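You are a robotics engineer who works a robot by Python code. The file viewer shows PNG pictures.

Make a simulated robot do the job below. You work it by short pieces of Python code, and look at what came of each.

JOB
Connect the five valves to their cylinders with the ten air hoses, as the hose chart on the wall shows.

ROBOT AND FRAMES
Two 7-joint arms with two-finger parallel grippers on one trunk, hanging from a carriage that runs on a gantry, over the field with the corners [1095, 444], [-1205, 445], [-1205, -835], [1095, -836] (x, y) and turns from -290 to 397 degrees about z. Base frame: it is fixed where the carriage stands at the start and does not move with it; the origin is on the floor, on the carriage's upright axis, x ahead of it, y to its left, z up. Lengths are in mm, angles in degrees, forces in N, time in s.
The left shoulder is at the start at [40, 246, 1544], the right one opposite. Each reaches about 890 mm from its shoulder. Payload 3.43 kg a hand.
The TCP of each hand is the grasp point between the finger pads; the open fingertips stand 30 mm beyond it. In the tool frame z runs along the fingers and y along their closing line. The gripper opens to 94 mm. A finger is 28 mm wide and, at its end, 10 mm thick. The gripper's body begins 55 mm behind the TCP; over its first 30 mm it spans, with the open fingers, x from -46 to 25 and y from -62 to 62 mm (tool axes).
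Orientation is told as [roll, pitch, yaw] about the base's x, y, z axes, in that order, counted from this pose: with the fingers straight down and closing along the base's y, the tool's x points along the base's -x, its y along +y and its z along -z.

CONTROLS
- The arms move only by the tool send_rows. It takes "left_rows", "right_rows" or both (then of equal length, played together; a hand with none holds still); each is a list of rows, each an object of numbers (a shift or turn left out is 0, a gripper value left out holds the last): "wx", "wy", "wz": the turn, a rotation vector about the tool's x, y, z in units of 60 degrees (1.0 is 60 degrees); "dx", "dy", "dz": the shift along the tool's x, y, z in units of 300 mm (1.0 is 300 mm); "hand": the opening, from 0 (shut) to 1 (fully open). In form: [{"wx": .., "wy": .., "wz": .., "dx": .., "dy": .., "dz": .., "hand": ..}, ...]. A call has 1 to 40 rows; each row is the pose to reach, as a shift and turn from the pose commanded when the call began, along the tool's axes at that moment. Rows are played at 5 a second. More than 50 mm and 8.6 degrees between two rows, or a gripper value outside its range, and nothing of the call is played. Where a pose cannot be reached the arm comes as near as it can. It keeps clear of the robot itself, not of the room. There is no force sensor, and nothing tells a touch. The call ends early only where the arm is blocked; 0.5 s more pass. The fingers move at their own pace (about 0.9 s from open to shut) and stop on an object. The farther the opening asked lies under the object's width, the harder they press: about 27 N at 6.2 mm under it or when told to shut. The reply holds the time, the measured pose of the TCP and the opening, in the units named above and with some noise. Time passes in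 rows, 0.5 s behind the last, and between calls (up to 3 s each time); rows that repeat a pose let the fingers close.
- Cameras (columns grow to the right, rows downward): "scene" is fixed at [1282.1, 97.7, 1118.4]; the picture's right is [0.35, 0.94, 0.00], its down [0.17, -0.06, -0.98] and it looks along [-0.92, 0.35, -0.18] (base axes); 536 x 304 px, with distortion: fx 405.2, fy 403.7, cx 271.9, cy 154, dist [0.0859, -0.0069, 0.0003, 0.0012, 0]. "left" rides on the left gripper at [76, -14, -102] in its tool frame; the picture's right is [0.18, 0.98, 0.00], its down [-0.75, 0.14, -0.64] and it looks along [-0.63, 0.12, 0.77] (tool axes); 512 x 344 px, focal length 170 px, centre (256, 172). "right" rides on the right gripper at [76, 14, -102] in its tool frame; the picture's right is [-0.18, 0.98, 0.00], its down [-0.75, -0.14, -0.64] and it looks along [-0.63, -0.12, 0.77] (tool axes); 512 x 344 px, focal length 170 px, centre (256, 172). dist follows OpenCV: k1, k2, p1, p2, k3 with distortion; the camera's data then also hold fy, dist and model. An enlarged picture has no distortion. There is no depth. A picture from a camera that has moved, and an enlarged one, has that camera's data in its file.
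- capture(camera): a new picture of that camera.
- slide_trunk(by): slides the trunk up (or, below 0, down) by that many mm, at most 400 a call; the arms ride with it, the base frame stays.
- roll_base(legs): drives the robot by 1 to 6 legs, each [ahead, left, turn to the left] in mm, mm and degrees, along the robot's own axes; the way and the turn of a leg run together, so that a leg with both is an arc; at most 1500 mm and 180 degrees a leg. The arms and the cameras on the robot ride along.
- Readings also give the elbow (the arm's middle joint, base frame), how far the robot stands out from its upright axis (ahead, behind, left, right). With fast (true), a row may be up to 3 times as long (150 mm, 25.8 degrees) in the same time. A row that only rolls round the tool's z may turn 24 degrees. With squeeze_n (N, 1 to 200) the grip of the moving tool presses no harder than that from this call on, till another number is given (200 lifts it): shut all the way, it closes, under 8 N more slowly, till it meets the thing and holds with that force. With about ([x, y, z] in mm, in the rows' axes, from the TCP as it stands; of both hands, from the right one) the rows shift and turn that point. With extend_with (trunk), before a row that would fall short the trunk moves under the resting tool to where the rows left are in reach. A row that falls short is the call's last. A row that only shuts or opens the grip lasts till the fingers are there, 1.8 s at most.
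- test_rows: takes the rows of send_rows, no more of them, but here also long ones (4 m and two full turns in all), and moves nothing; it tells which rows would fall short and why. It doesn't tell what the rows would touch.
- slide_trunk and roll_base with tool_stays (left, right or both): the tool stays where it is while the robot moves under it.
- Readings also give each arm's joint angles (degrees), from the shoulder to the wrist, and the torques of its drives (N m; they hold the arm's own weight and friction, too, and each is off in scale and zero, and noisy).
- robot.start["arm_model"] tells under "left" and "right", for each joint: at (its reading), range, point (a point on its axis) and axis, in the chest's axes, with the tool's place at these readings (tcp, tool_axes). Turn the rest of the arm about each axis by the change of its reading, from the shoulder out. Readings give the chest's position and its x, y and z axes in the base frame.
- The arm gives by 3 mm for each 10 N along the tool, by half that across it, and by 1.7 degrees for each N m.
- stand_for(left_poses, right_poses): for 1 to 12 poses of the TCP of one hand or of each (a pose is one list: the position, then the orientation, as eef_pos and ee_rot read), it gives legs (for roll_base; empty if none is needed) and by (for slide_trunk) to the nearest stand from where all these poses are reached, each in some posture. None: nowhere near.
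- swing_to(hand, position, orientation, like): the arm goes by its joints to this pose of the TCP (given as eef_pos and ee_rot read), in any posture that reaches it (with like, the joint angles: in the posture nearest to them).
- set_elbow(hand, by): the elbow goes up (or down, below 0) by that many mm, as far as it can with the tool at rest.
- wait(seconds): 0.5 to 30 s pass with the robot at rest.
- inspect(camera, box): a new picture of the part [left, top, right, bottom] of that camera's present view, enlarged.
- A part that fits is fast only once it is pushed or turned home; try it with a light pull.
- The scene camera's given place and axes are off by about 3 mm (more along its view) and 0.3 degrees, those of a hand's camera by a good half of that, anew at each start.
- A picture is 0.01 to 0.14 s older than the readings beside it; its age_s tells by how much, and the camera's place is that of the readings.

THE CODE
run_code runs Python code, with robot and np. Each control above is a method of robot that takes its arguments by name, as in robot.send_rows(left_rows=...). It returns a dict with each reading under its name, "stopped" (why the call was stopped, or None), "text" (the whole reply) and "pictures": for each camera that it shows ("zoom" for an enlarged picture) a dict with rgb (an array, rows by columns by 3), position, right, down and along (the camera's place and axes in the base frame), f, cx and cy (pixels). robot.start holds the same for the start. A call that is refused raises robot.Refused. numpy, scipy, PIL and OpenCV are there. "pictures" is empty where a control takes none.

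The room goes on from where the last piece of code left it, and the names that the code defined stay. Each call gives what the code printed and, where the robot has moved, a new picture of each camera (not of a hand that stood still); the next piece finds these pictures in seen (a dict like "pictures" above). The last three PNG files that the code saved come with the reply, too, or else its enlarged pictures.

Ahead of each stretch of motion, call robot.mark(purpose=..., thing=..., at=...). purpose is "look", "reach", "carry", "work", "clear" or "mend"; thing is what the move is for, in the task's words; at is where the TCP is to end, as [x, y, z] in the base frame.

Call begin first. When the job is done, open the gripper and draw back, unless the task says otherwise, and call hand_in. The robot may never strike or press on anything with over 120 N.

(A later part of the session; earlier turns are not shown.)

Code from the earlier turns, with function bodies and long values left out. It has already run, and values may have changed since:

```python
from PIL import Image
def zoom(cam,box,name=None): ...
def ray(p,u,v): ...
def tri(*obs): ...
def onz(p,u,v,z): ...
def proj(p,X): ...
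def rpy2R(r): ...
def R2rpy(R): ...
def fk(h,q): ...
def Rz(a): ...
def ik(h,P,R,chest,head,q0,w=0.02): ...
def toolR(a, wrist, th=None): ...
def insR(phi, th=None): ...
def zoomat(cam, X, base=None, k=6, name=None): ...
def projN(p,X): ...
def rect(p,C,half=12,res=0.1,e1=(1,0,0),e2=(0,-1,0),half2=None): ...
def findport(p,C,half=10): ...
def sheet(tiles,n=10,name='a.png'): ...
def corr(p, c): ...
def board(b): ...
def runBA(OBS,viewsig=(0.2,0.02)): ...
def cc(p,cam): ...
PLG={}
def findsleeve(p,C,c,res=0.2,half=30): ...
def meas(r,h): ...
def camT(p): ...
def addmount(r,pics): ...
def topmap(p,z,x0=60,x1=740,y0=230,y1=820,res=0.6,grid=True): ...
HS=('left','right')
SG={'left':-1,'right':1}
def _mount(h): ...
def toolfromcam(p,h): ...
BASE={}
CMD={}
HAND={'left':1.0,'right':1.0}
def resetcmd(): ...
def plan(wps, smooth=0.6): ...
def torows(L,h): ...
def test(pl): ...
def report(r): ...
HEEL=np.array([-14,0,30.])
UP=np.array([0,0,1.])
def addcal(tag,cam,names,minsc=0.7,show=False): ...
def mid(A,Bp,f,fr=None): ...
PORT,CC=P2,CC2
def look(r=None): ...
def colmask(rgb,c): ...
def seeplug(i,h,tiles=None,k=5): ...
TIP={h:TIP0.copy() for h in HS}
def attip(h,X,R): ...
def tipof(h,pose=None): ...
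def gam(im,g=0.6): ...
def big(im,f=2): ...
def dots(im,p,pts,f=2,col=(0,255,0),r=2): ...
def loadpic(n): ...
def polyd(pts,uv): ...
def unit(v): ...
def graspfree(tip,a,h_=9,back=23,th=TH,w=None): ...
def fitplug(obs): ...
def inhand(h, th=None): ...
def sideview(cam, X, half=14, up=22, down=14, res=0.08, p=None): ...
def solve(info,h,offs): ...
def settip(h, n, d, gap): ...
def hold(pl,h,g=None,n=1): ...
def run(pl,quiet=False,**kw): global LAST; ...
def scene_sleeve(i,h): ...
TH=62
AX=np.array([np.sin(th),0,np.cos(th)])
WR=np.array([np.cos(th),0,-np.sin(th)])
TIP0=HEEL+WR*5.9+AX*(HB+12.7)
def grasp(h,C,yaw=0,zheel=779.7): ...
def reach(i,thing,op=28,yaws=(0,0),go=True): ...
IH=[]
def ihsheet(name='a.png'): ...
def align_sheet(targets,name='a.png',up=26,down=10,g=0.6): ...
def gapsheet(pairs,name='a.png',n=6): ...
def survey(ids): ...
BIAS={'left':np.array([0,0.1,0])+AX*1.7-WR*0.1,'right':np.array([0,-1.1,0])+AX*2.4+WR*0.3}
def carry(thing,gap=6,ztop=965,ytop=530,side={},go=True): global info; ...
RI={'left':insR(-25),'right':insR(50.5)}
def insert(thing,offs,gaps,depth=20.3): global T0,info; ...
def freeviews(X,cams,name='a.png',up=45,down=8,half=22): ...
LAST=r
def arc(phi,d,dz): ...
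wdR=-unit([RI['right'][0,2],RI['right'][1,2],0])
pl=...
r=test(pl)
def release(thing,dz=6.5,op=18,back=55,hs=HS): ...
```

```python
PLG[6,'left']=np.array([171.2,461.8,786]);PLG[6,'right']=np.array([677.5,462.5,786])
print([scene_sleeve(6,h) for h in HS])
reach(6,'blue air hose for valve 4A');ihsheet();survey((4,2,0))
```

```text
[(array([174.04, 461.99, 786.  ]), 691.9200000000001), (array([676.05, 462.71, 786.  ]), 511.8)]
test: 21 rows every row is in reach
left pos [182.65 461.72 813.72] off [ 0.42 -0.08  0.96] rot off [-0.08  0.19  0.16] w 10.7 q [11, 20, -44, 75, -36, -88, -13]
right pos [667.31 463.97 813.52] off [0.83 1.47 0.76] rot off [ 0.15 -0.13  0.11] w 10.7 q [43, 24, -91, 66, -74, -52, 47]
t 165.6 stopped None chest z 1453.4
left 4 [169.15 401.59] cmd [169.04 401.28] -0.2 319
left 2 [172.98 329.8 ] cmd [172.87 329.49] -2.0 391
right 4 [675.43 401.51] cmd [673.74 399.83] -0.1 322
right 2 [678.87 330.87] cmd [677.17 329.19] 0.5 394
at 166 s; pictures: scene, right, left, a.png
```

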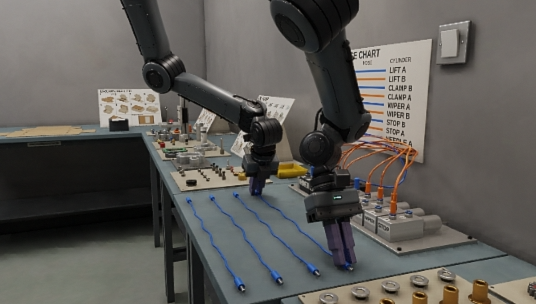

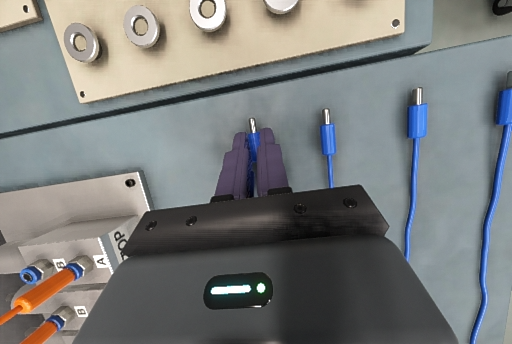

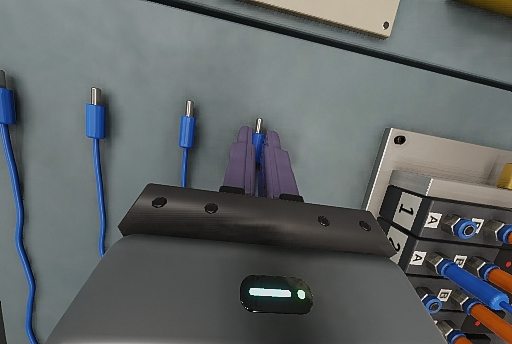

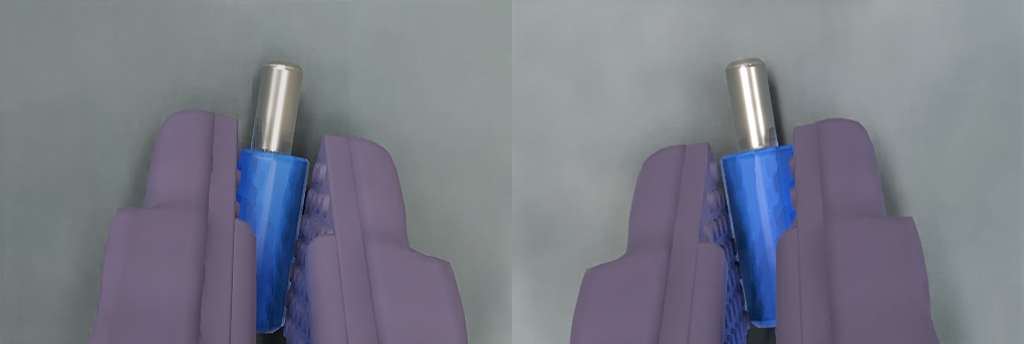

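```python
TG={'left':'4A','right':'STOP B'};RI={'left':insR(-30),'right':insR(52)}
TIP['left']=TIP0+BIAS['left']-AX*1.3;TIP['right']=TIP0+BIAS['right']-AX*0.2
robot.mark(purpose='carry',thing='blue air hose to valve 4A and cylinder STOP B',at=[float(x) for x in attip('right',PORT['STOP B']+UP*6,RI['right'])[0]])
lift={h:(CMD[h][0]+np.array([-SG[h]*8,0,35]),CMD[h][1],None) for h in HS};lift['v']=80
top={'left':(*attip('left',[304,500,950],insR(-30)),None),'right':(*attip('right',[622,500,950],insR(30)),None),'w':30}
m={h:(*mid(lift[h],top[h],0.5,0.55),None) for h in HS};m['w']=30
for h in HS: m[h][0][1]-=15;m[h][0][2]+=10
pl=plan([lift,m,top]);r=test(pl)
if 'every row' in r['text']:
    run(pl);IH.append([inhand(h) for h in HS]);ihsheet()
```

```text
test: 23 rows every row is in reach
left pos [290.67 476.64 986.87] off [ 0.21  0.3  -0.25] rot off [-0.01  0.13  0.19] w 10.7 q [-32, 7, -8, 116, -18, -21, -1]
right pos [635.17 476.67 988.57] off [ 0.69  0.49 -0.36] rot off [-0.12  0.18 -0.  ] w 10.7 q [16, 67, -83, 114, 31, -12, 47]
t 170.4 stopped None chest z 1453.6
at 171 s; pictures: scene, right, left, a.png
```

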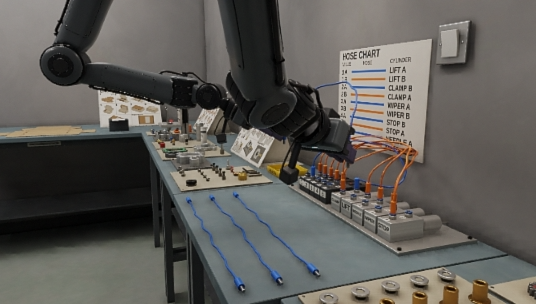

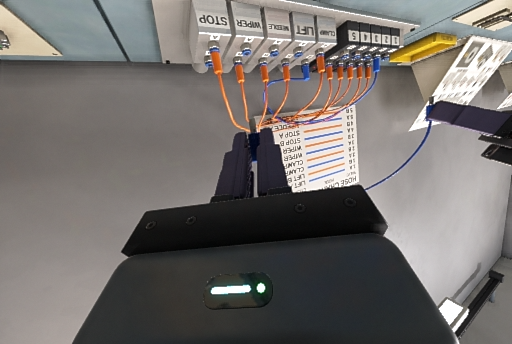

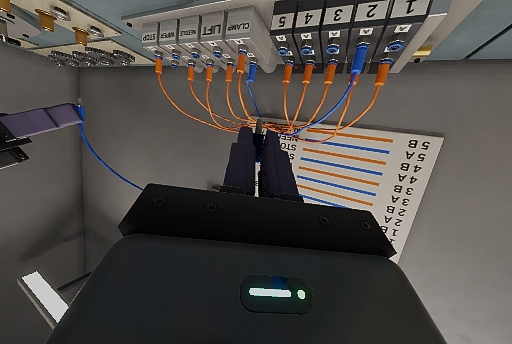

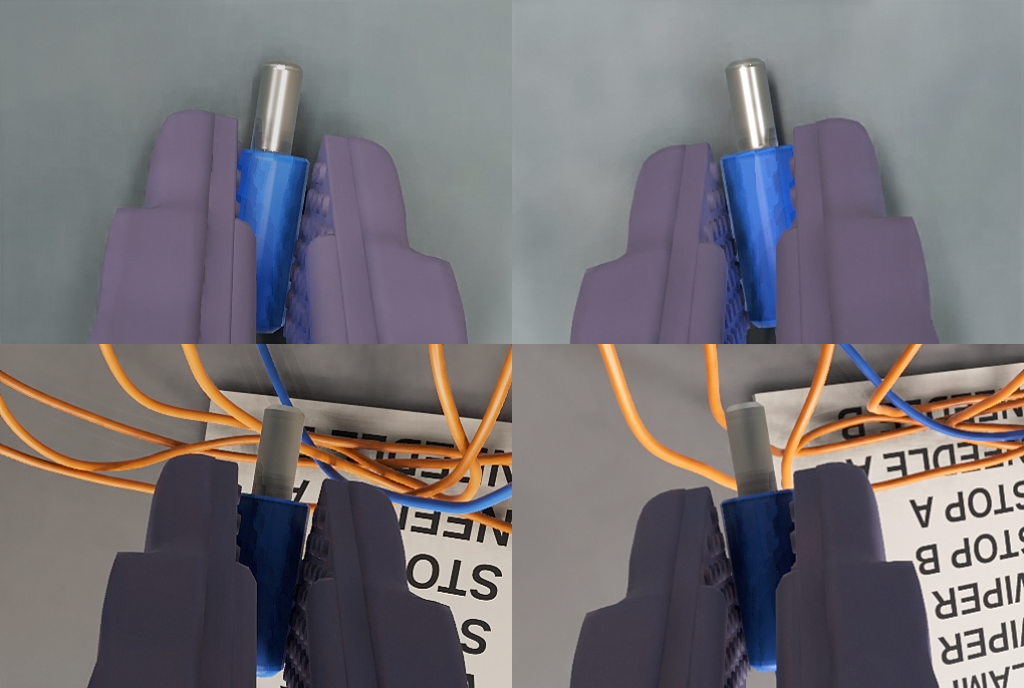

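```python
VS=cc(zoom('scene',[270,60,420,170]),'scene');im=big(gam(VS['rgb'],0.8))
for y in (500,550,600):
    dots(im,VS,[[463,y,z] for z in range(1040,1160,20)],col=(0,255,0))
dots(im,VS,[tipof(h)+UP*38 for h in HS],col=(255,0,0),r=3)
Image.fromarray(im).save('a.png')
```

```text
at 171 s; pictures: a.png
```

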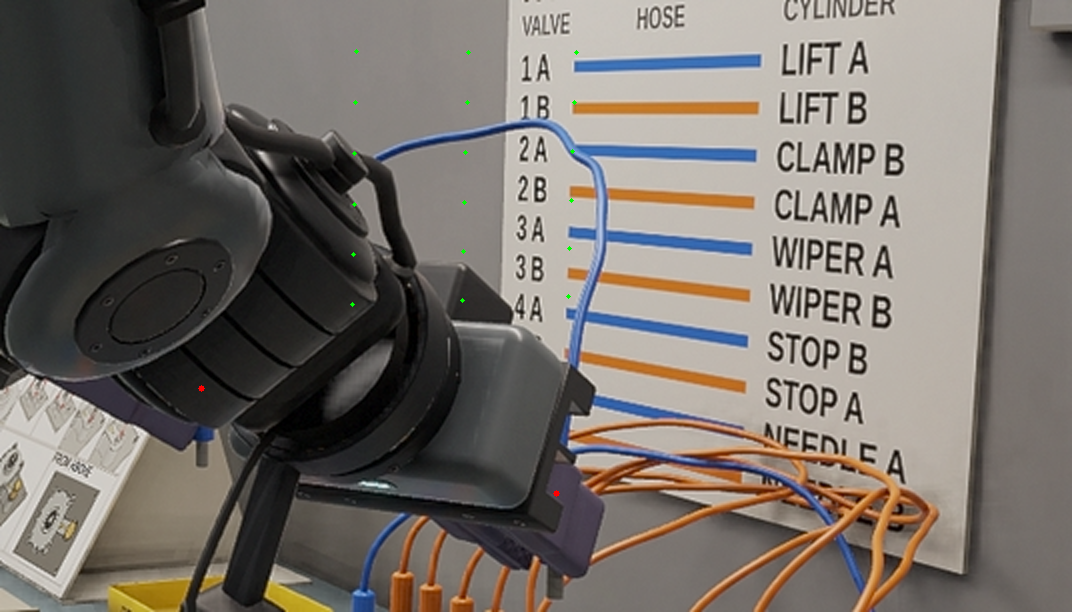

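```python
wd={h:-unit([RI[h][0,2],RI[h][1,2],0]) for h in HS}
m2={'left':(*attip('left',PORT['4A']+UP*34+wd['left']*8,RI['left']),None),'right':(*attip('right',PORT['STOP B']+UP*26+wd['right']*38+[4,6,0],RI['right']),None),'v':120,'w':25}
e={h:(*attip(h,PORT[TG[h]]+UP*6,RI[h]),None) for h in HS};e['v']=50
pl=plan([m2,e]);r=test(pl)
for i in range(len(pl['right'])): 
    P,R,_=pl['right'][i];print((P+R@TIP['right']).round(0),(P+R@np.array([14,19,0])).round(0),(P+R@np.array([25,52,-55])).round(0))
if 'every row' in r['text']:
    run(pl);IH.append([inhand(h) for h in HS]);ihsheet('b.png');info=align_sheet(TG)
```

```text
test: 15 rows every row is in reach
[622. 501. 949.] [622. 462. 976.] [620. 399. 992.]
[623. 511. 944.] [624. 472. 970.] [624. 409. 986.]
[626. 529. 934.] [628. 490. 960.] [631. 427. 976.]
[628. 548. 923.] [633. 509. 949.] [639. 446. 965.]
[631. 567. 912.] [637. 528. 938.] [647. 466. 954.]
[633. 586. 901.] [642. 548. 927.] [654. 486. 943.]
[636. 605. 890.] [646. 567. 916.] [662. 506. 932.]
[639. 624. 879.] [651. 586. 905.] [670. 526. 921.]
[639. 639. 869.] [653. 602. 896.] [674. 543. 912.]
[634. 646. 863.] [648. 610. 890.] [670. 551. 906.]
[627. 650. 859.] [640. 614. 885.] [663. 555. 901.]
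[619. 654. 854.] [633. 618. 881.] [655. 559. 897.]
[612. 658. 850.] [626. 621. 877.] [648. 562. 893.]
[608. 660. 848.] [622. 623. 874.] [644. 564. 891.]
[608. 660. 848.] [622. 624. 874.] [644. 564. 890.]
left pos [291.19 596.17 883.51] off [-1.    0.03 -1.08] rot off [-0.08  0.14  0.24] w 10.7 q [-7, 5, -10, 80, -19, -10, -2]
right pos [628.58 641.77 886.  ] off [ 0.44 -0.76 -0.46] rot off [ 0.19 -0.09 -0.12] w 10.7 q [36, 41, -83, 61, 2, 25, 50]
t 173.9 stopped None chest z 1451.9
at 174 s; pictures: scene, right, left, b.png, a.png
```

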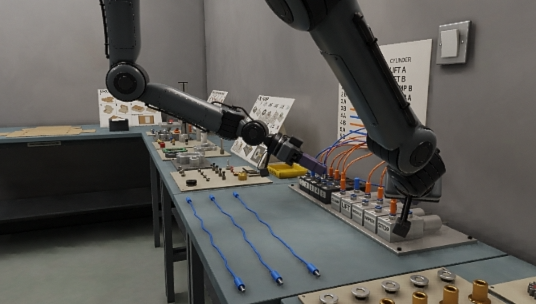

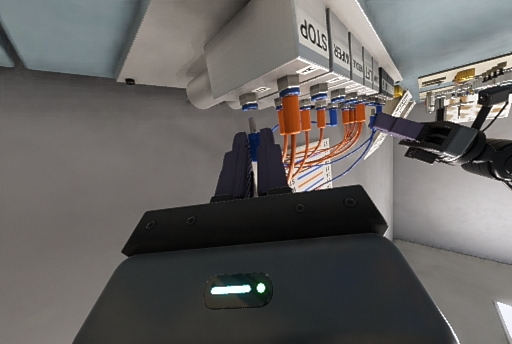

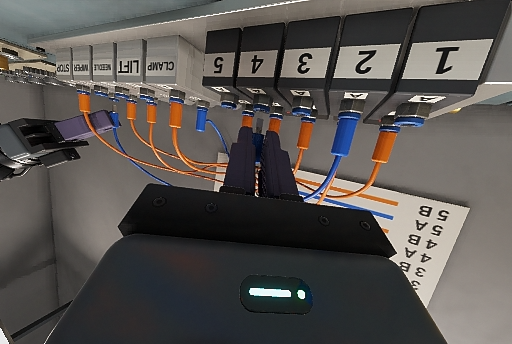

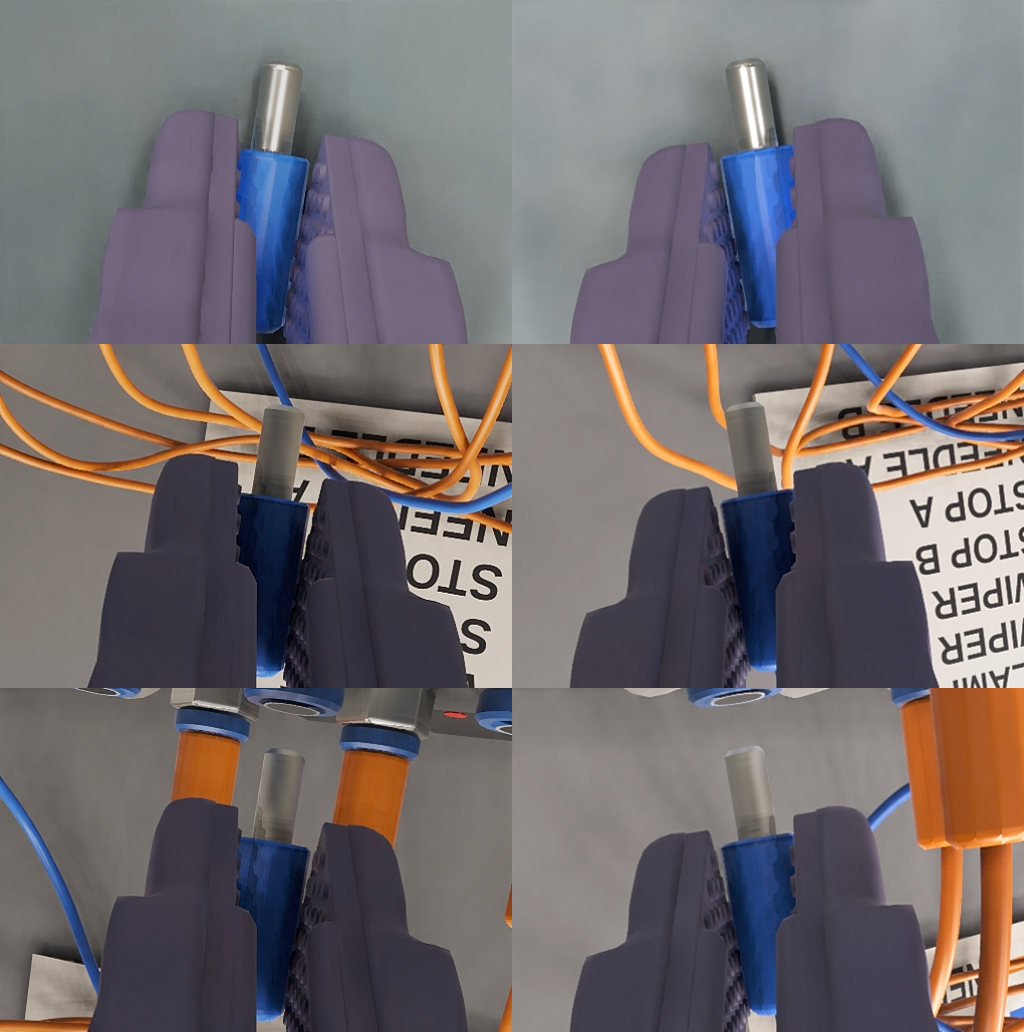

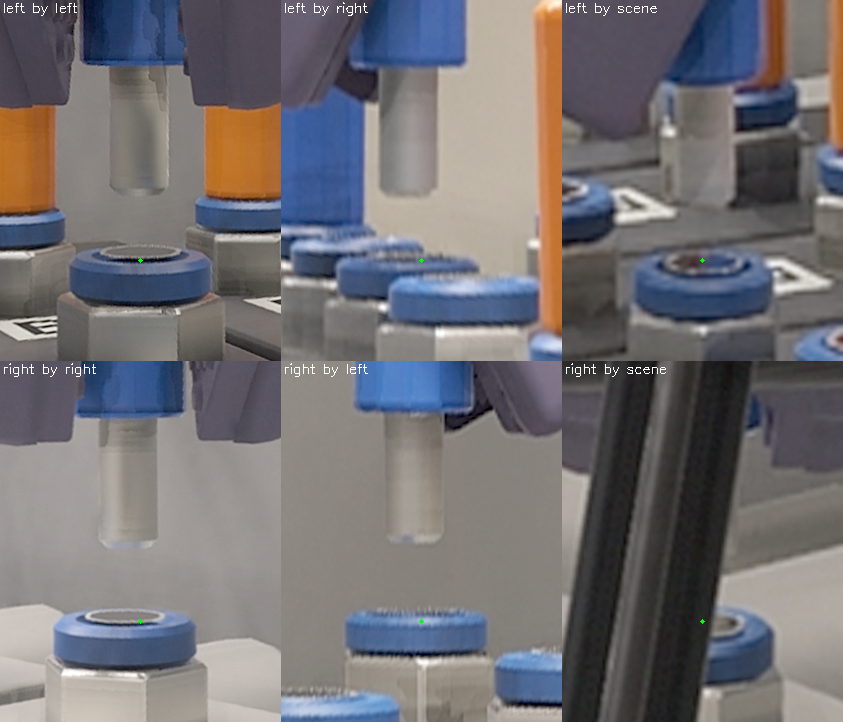

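```python
insert('push the blue hose ends into valve 4A and STOP B',{'left':{'left':-0.15,'right':0.1,'scene':0.2},'right':{'right':0.35,'left':-0.2}},{'left':5.9,'right':6.85},depth=20.8)
```

```text
left offset [-0.06  0.18] res [ 0.02  0.07 -0.07]
left TIP-TIP0 [0.33 0.24 0.44] a 0.49999999999988143 w -0.2282229366543026
right offset [0.18 0.31] res [0. 0.]
right TIP-TIP0 [ 1.31 -1.46  0.41] a 1.3500000000001016 w 0.2505524138664667
left pos [291.57 595.02 864.28] off [-0.68 -0.94  6.39] rot off [ 0.81 -0.31  0.14] w 10.7 q [-6, 5, -10, 75, -18, -5, -4]
right pos [627.92 642.76 865.34] off [-0.04  0.54  6.52] rot off [0.76 0.8  0.3 ] w 10.7 q [35, 37, -83, 54, 4, 30, 49]
t 176.0 stopped None chest z 1452.3
left dtorque [-4.67  1.31 -0.76 -7.26  0.26 -2.51 -0.11]
right dtorque [-6.59 -0.64 -4.13 -4.13 -2.02 -2.75 -0.06]
at 176 s; pictures: scene, right, left, a.png
```

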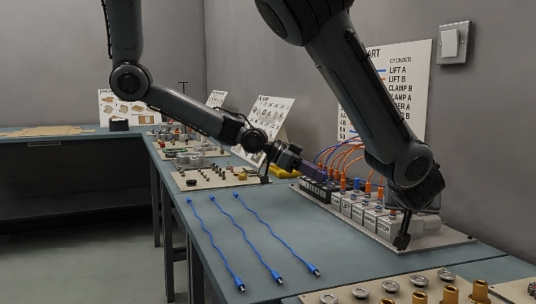

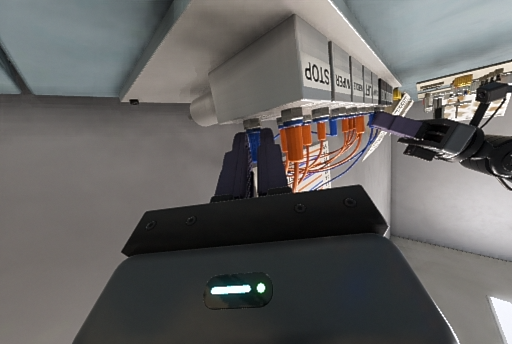

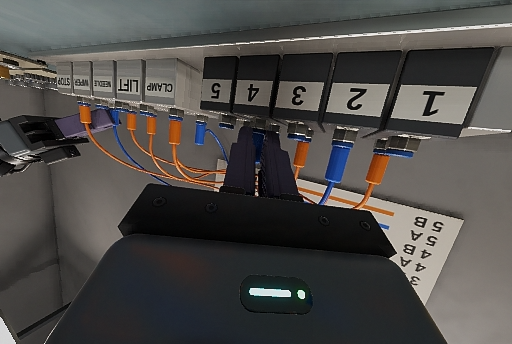

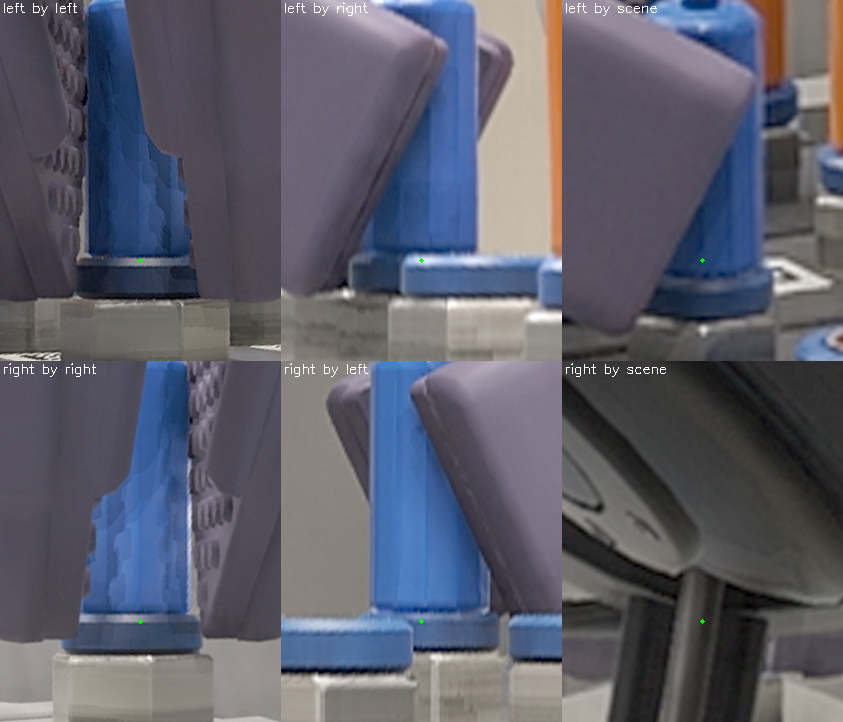

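```python
release('blue air hose on 4A and STOP B',dz=7,op=17,back=62)
gapsheet([('4A','left'),('2A','left'),('STOP B','right'),('STOP A','right'),('CLAMP B','left'),('STOP B','left')],'b.png',n=3)
PLG[4,'left']=np.array([169.4,401.5,786]);PLG[4,'right']=np.array([674.0,400.8,786])
print([scene_sleeve(4,h) for h in HS])
pl=reach(4,'blue air hose for valve 5A',go=False)
for P,R,_ in pl['right'][::2]: print((P+R@np.array([0,0,30])).round(0),[(P+R@np.array([x,y,-55])).round(0) for x,y in((25,52),(25,-52),(-25,-52))],(P+R@np.array([76,14,-102])).round(0))
```

```text
left pos [264.69 548.49 893.26] off [-0.18 -0.06 -0.74] rot off [0.05 0.06 0.09] w 16.7 q [-16, 8, -8, 89, -20, -9, 0]
right pos [671.04 609.18 894.29] off [-0.06  0.66 -0.64] rot off [-0.2  -0.15  0.18] w 16.4 q [34, 49, -84, 67, 4, 27, 50]
t 178.3 stopped None chest z 1453.4
[(array([170.77, 401.48, 786.  ]), 656.48), (array([672.48, 401.39, 786.  ]), 461.0400000000001)]
test: 21 rows every row is in reach
[650. 623. 880.] [array([687., 529., 899.]), array([751., 611., 899.]), array([731., 626., 943.])] [762. 519. 877.]
[651. 596. 875.] [array([689., 506., 906.]), array([747., 592., 912.]), array([720., 608., 951.])] [768. 499. 899.]
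[654. 563. 869.] [array([690., 478., 915.]), array([739., 569., 926.]), array([703., 585., 957.])] [768. 478. 925.]
[658. 530. 865.] [array([688., 452., 924.]), array([728., 547., 938.]), array([685., 562., 959.])] [762. 459. 951.]
[662. 497. 858.] [array([684., 426., 929.]), array([713., 525., 943.]), array([666., 537., 952.])] [750. 441. 970.]
[667. 465. 848.] [array([678., 400., 927.]), array([696., 502., 939.]), array([647., 511., 937.])] [732. 423. 980.]
[672. 433. 839.] [array([669., 375., 924.]), array([678., 478., 931.]), array([630., 483., 918.])] [709. 406. 985.]
[677. 404. 829.] [array([660., 352., 916.]), array([661., 456., 916.]), array([617., 456., 894.])] [685. 389. 981.]
[677. 401. 799.] [array([659., 349., 886.]), array([659., 453., 886.]), array([615., 453., 862.])] [682. 387. 951.]
[677. 401. 786.] [array([659., 349., 873.]), array([659., 453., 873.]), array([615., 453., 850.])] [682. 387. 939.]
[677. 401. 786.] [array([659., 349., 873.]), array([659., 453., 873.]), array([615., 453., 850.])] [682. 387. 939.]
at 178 s; pictures: scene, right, left, b.png
```

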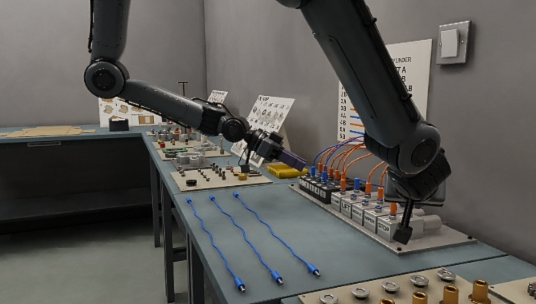

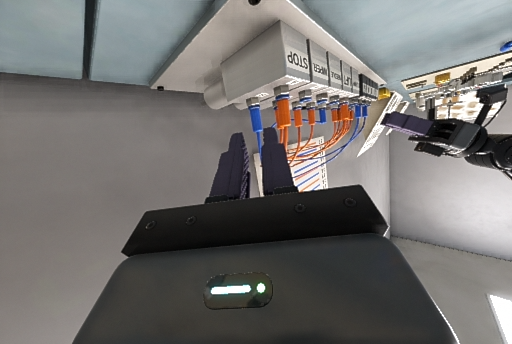

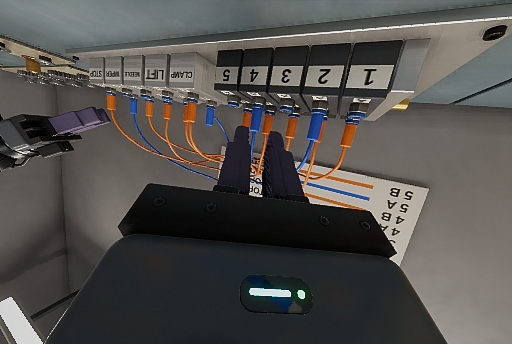

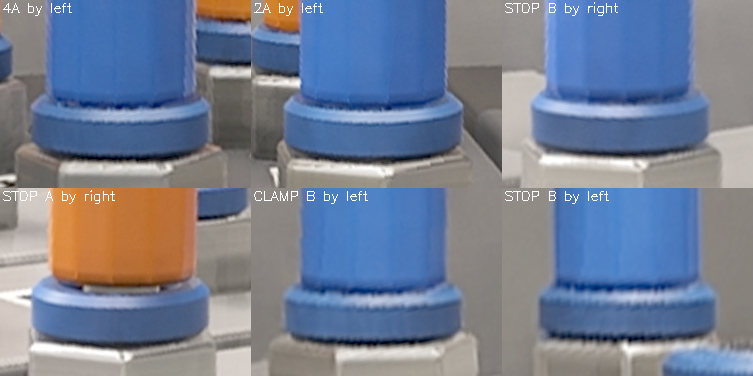

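```python
reach(4,'blue air hose for valve 5A');ihsheet();survey((2,0))
```

```text
test: 21 rows every row is in reach
left pos [180.04 403.79 813.52] off [-0.38  2.29  0.76] rot off [0.23 0.17 0.11] w 10.5 q [4, 24, -46, 84, -36, -90, -9]
right pos [662.76 401.44 813.85] off [-0.21  0.64  1.09] rot off [-0.1  -0.04  0.15] w 10.8 q [52, 22, -116, 78, -72, -41, 68]
t 183.2 stopped None chest z 1453.6
left 2 [172.22 330.2 ] cmd [172.67 327.92] -1.4 329
left 0 [171.88 264.27] cmd [172.34 261.98] -0.8 394
right 2 [678.66 331.47] cmd [678.43 330.16] 0.4 330
right 0 [678.74 265.55] cmd [678.51 264.24] 0.3 395
at 183 s; pictures: scene, right, left, a.png
```

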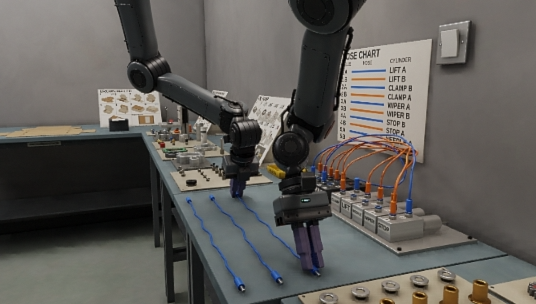

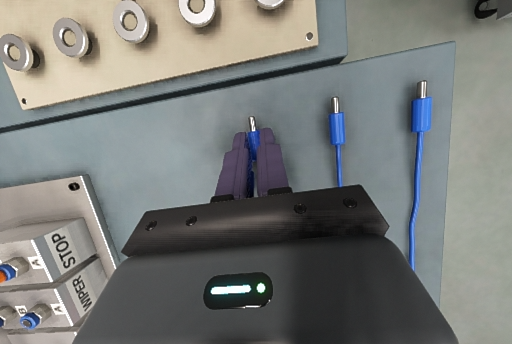

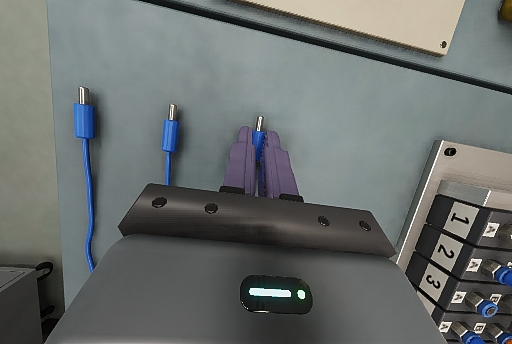

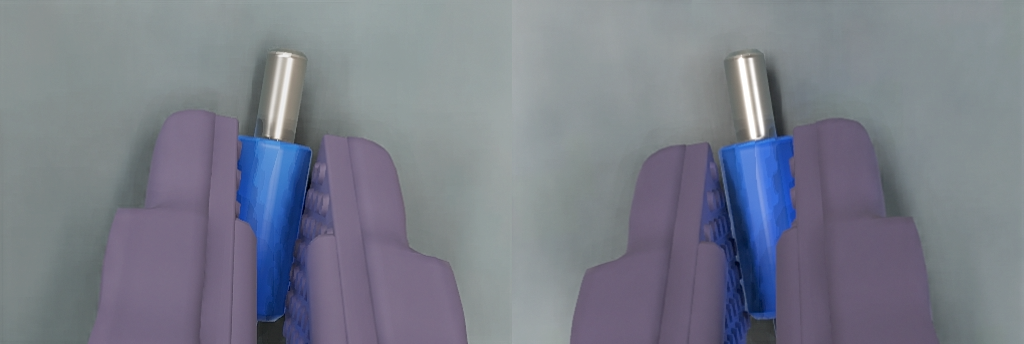

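```python
def carry(thing,gap=6,ztop=950,ytop=490,go=True,w=31):
    global info
    for h in HS: TIP[h]=TIP0+BIAS[h]
    lift={h:(CMD[h][0]+np.array([-SG[h]*8,0,35]),CMD[h][1],None) for h in HS};lift['v']=80
    wd={h:-unit([RI[h][0,2],RI[h][1,2],0]) for h in HS}
    e={h:(*attip(h,PORT[TG[h]]+UP*gap,RI[h]),None) for h in HS};e['v']=55
    m2={h:(*attip(h,PORT[TG[h]]+UP*28+wd[h]*12,RI[h]),None) for h in HS};m2['v']=125
    top={h:(*attip(h,PORT[TG[h]]*[1,0,0]+[0,ytop,ztop],RI[h]),None) for h in HS};top['w']=w
    m={h:(*mid(lift[h],top[h],0.5,0.55),None) for h in HS};m['w']=w
    for h in HS: m[h][0][1]-=15;m[h][0][2]+=10
    pl=plan([lift,m,top,m2,e]);r=test(pl)
    if 'every row' not in r['text'] or not go: return pl
    robot.mark(purpose='carry',thing=thing,at=[float(x) for x in e['right'][0]])
    run(pl);IH.append([inhand(h) for h in HS]);ihsheet('b.png');info=align_sheet(TG)
TG={'left':'5A','right':'NEEDLE A'};RI={'left':insR(-25),'right':insR(25)}
BIAS={'left':np.array([0,0.1,0])+AX*2.0-WR*0.1,'right':np.array([0,-1.2,0])+AX*2.8+WR*0.3}
carry('blue air hose to valve 5A and cylinder NEEDLE A');
```

```text
test: 31 rows every row is in reach
left pos [327.9  595.56 886.6 ] off [-0.4   0.49  0.41] rot off [-0.07 -0.18  0.09] w 10.6 q [-2, 14, -34, 81, 4, -10, 14]
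right pos [518.17 595.42 885.94] off [ 0.22  0.38 -1.13] rot off [-0.   -0.31 -0.02] w 0.0 q [41, 33, -110, 79, 37, -23, 67]
t 189.8 stopped None chest z 1452.3
at 190 s; pictures: scene, right, left, b.png, a.png
```

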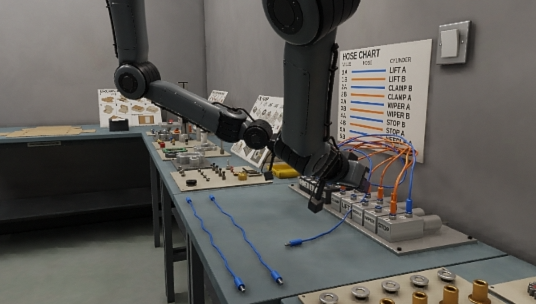

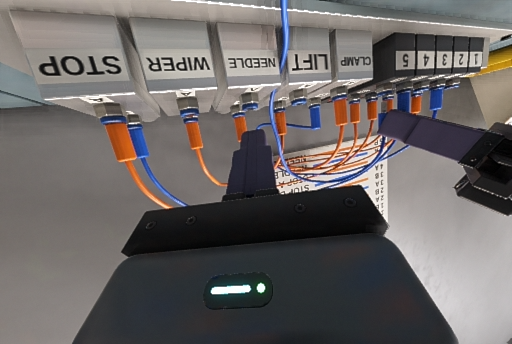

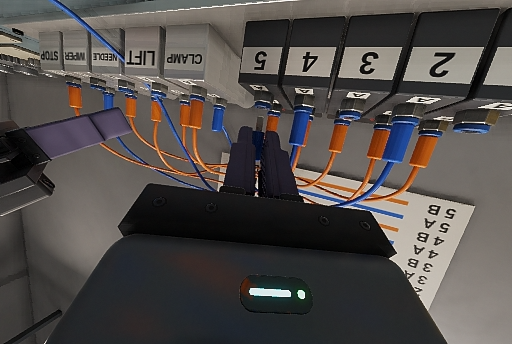

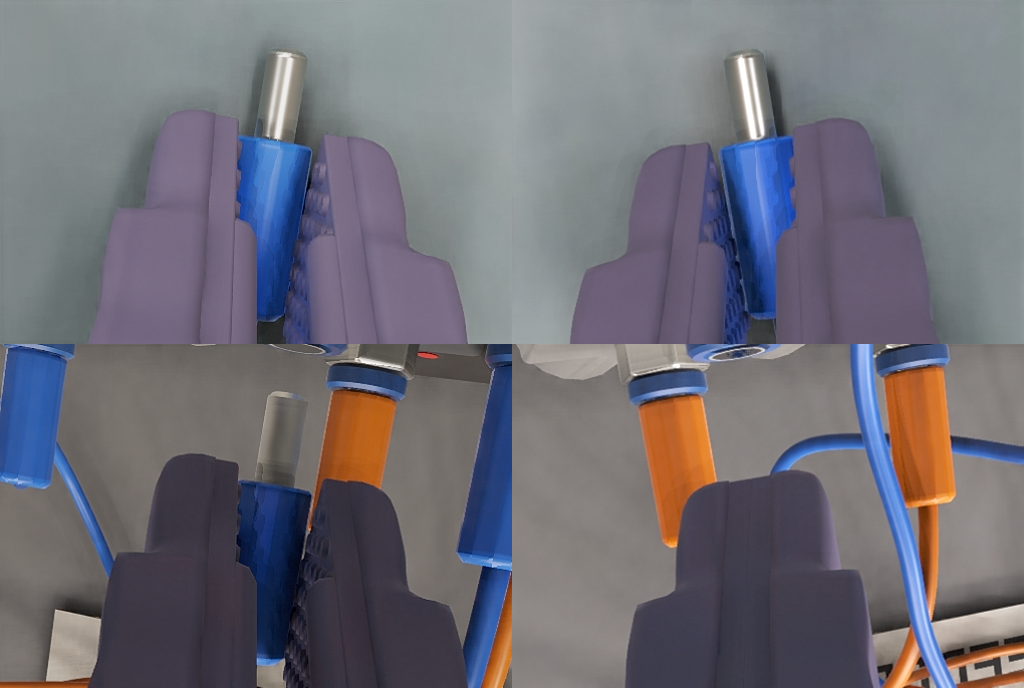

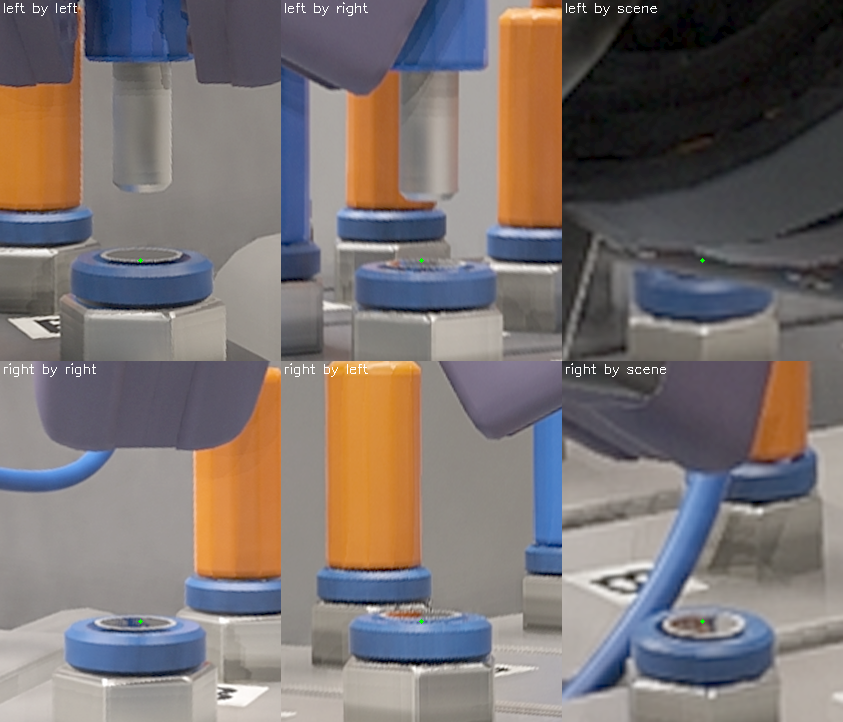

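```python
insert('push the blue hose end into valve 5A',{'left':{'left':0.0,'right':0.3}},{'left':6.6},depth=20.6)
C0=onz(cc(BASE['scene'],'scene'),294,243,786);print(C0)
V2=cc(zoomat('scene',C0+[0,25,10],BASE['scene']),'scene');Image.fromarray(big(gam(V2['rgb'],0.8))).save('b.png')
Image.fromarray(big(gam(zoom('scene',[275,120,440,255])['rgb'],0.8))).save('c.png')
```

```text
left offset [0.1  0.29] res [0. 0.]
left TIP-TIP0 [1.04 0.13 1.02] a 1.4000000000000592 w -0.4078972566888107
left pos [328.08 595.38 865.23] off [-0.12  0.6   6.24] rot off [ 1.09 -0.65  0.  ] w 10.4 q [-1, 13, -34, 75, 5, -5, 13]
right pos [517.67 595.02 885.68] off [-0.27 -0.02 -1.39] rot off [-0.1  -0.37 -0.07] w 0.0 q [41, 33, -110, 79, 37, -23, 67]
t 192.0 stopped None chest z 1452.5
left dtorque [-3.55  1.17 -0.42 -7.56 -0.33 -2.65  0.  ]
[562.11 416.26 786.  ]
at 192 s; pictures: scene, left, a.png, b.png, c.png
```

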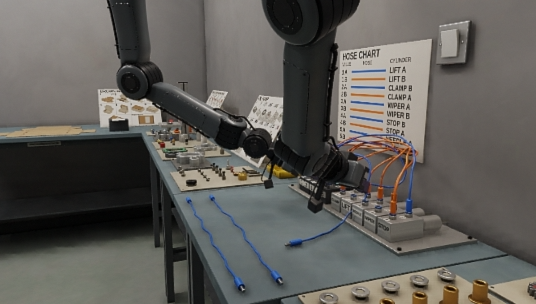

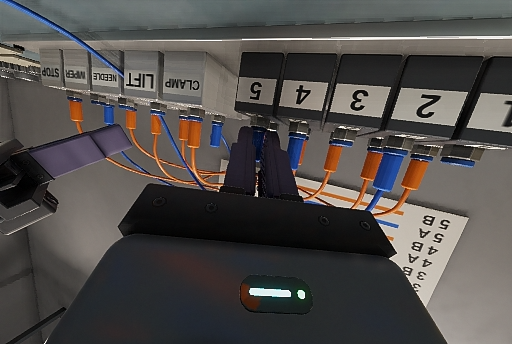

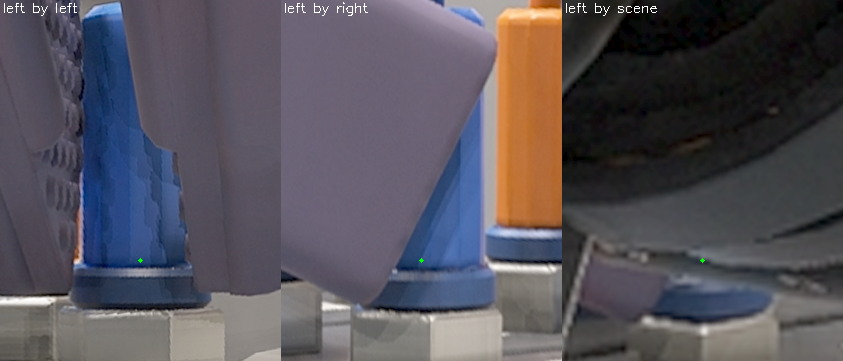

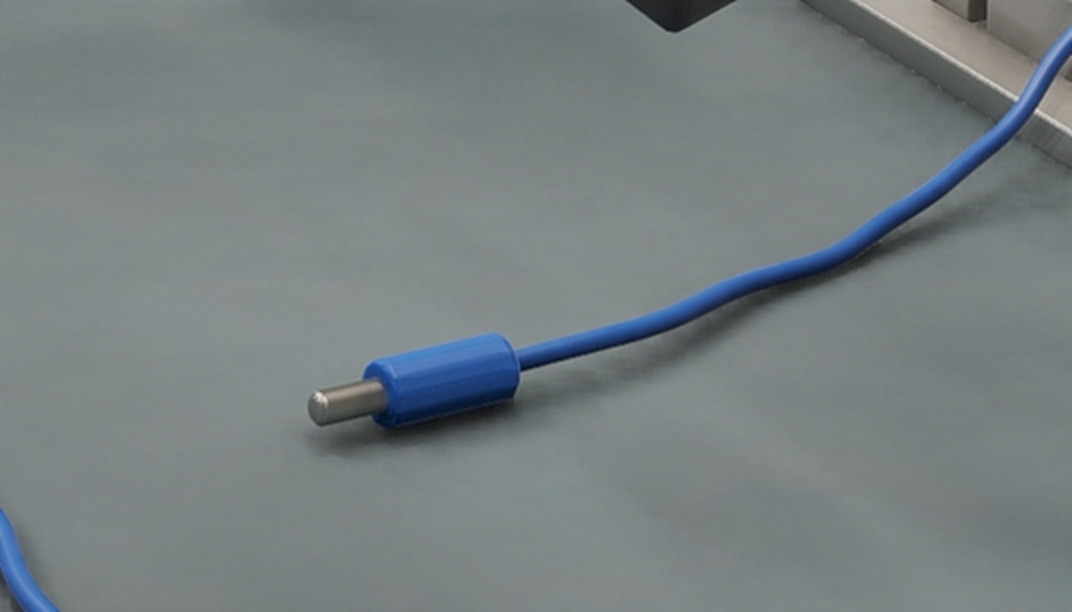

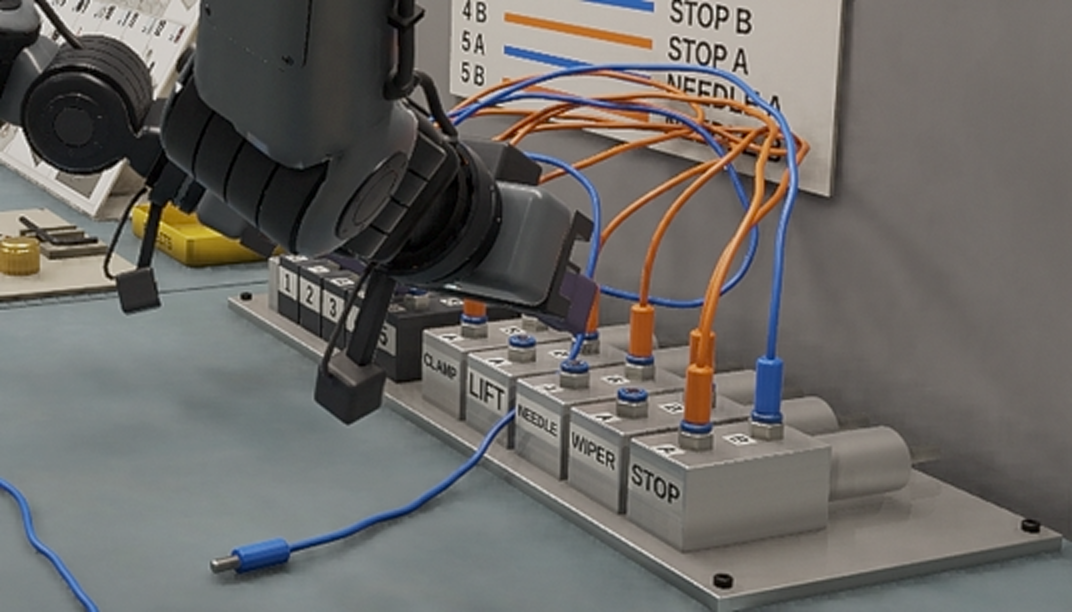

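```python
t0=onz(V2,318/2,407/2,786);t1=onz(V2,381/2,394/2,786);t2=onz(V2,506/2,366/2,786);print(t0,t1,t2,np.linalg.norm(t2-t0))
a=unit(t0-t2);tip=t0;THR=66
def graspfree(tip,a,h_=9,back=23,th=TH,w=None):
    a=unit(a);w=unit(UP-a*a[2]) if w is None else unit(np.array(w)-a*(a@np.array(w)));R=toolR(a,w,th)
    heel=np.array(tip,float)-a*(12.7+back)-w*h_
    return heel-R@HEEL,R
P,R=graspfree(tip,a,h_=6.3,back=25,th=THR);print(P,R2rpy(R))
release('blue air hose on 5A',dz=6.8,op=17,back=55,hs=('left',))
robot.mark(purpose='mend',thing='slipped end of the blue air hose',at=[float(x) for x in P])
w0={'right':(CMD['right'][0]-CMD['right'][1][:,2]*50+[6,0,8],CMD['right'][1],14),'v':130}
w1={'right':(P+UP*60,R,26)};w2={'right':(P+UP*20,R,26),'v':90}
pl=plan([w0,w1,w2]);r=test(pl)
if 'every row' in r['text']:
    run(pl)
    V1=cc(zoomat('right',tip-a*20,BASE['right']),'right');V2=cc(zoomat('scene',tip-a*20+UP*10,BASE['scene']),'scene')
    for nm,p in (('a.png',V1),('b.png',V2)):
        im=big(gam(p['rgb'],0.8));dots(im,p,[tip-a*s for s in (0,12.7,38.7)]);dots(im,p,[CMD['right'][0]+R@np.array([x,y,30]) for x in(-14,14) for y in(-13,13)],col=(255,0,0));Image.fromarray(im).save(nm)
```

```text
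[561.91 396.8  786.  ] [560.66 408.96 786.  ] [557.25 433.96 786.  ] 37.45895214927346
[557.3  433.62 812.8 ] [ 0.   24.   97.13]
left pos [306.51 550.32 890.35] off [-1.16 -0.44 -1.26] rot off [ 0.13  0.04 -0.  ] w 17.3 q [-10, 18, -33, 89, 6, -10, 13]
right pos [518.27 595.52 886.14] off [ 0.33  0.48 -0.92] rot off [ 0.02 -0.36 -0.01] w 0.0 q [41, 33, -110, 79, 37, -23, 66]
t 194.0 stopped None chest z 1452.3
test: 19 rows every row is in reach
left pos [306.78 550.36 890.28] off [-0.9  -0.41 -1.33] rot off [ 0.14  0.03 -0.01] w 17.3 q [-10, 18, -33, 88, 6, -10, 13]
right pos [557.18 433.35 832.32] off [-0.11 -0.27 -0.48] rot off [ 0.17  0.04 -0.14] w 26.6 q [53, 17, -102, 62, -72, -6, 129]
t 198.4 stopped None chest z 1453.3
at 198 s; pictures: scene, right, left, a.png, b.png
```

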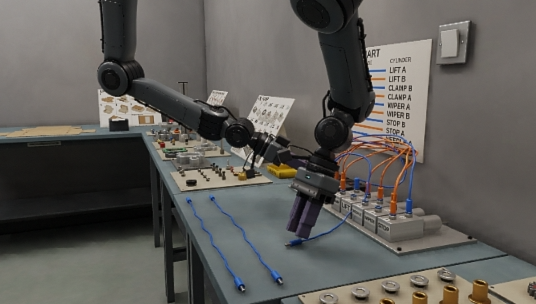

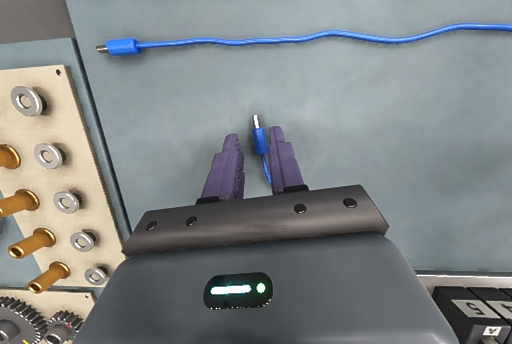

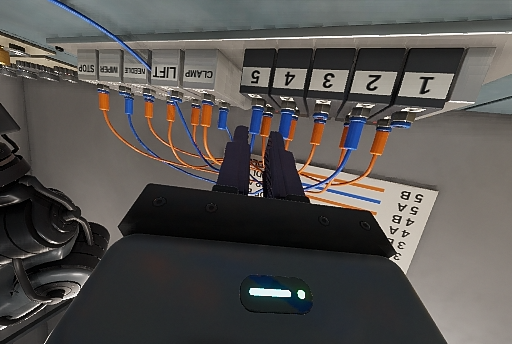

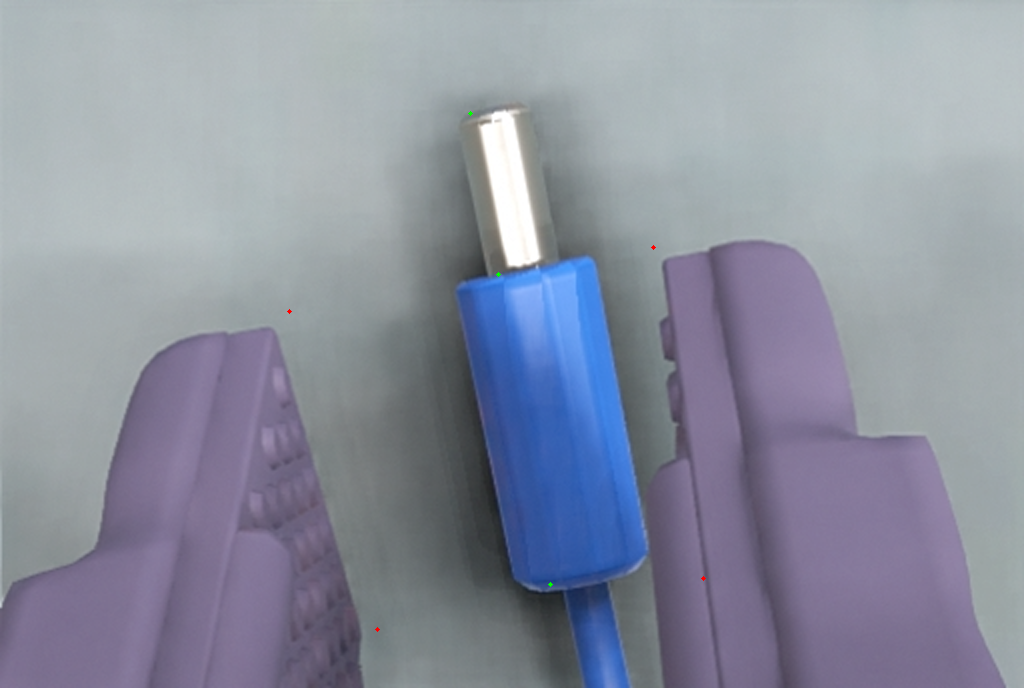

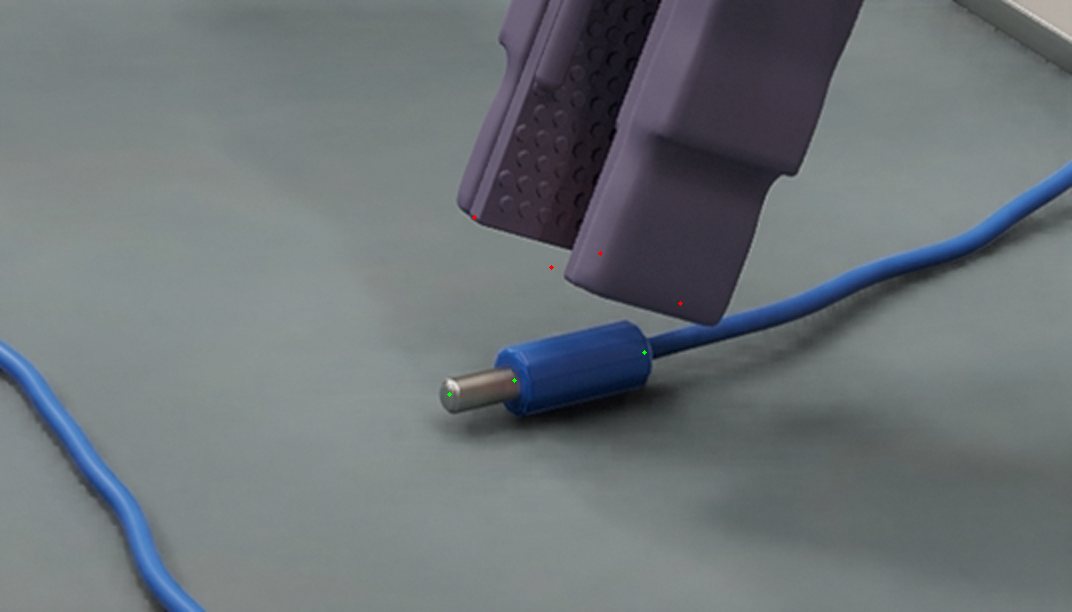

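```python
t0=onz(V1,493/2,110/2,786);t2=onz(V1,577/2,578/2,786);print(t0,t2);a=unit(t0-t2);tip=t0
P,R=graspfree(tip,a,h_=6.3,back=24,th=THR)
pl=plan([{'right':(P+UP*10,R,24),'v':50},{'right':(P,R,24),'v':45}],smooth=0.3);hold(pl,None);hold(pl,None,0)
run(pl);IH.clear();IH.append([inhand('right')])
TIP['right']=R.T@(tip-P)
RI['right']=insR(25,THR)
if LAST['right_width']>9:
    robot.mark(purpose='carry',thing='blue air hose end to NEEDLE A',at=[float(x) for x in attip('right',PORT['NEEDLE A']+UP*6,RI['right'])[0]])
    run(plan([{'right':(P+[-2,6,45],R,None),'v':65}],smooth=0.4));IH[0].append(inhand('right'))
ihsheet()
```

```text
[560.12 396.59 786.  ] [554.78 434.7  786.  ]
left pos [306.78 550.46 890.24] off [-0.9  -0.31 -1.38] rot off [ 0.14  0.03 -0.01] w 17.3 q [-10, 18, -33, 88, 6, -10, 13]
right pos [555.   432.8  812.87] off [-0.11  0.45  0.07] rot off [0.08 0.04 0.21] w 10.8 q [51, 14, -103, 56, -71, -6, 125]
t 200.0 stopped None chest z 1453.4
left pos [306.58 550.16 890.27] off [-1.1  -0.61 -1.34] rot off [ 0.14  0.03 -0.01] w 17.3 q [-10, 18, -33, 88, 6, -10, 13]
right pos [553.37 439.27 856.89] off [ 0.25  0.92 -0.91] rot off [0.09 0.04 0.2 ] w 10.8 q [54, 18, -100, 66, -76, -7, 130]
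t 201.5 stopped None chest z 1453.3
at 201 s; pictures: scene, right, a.png
```

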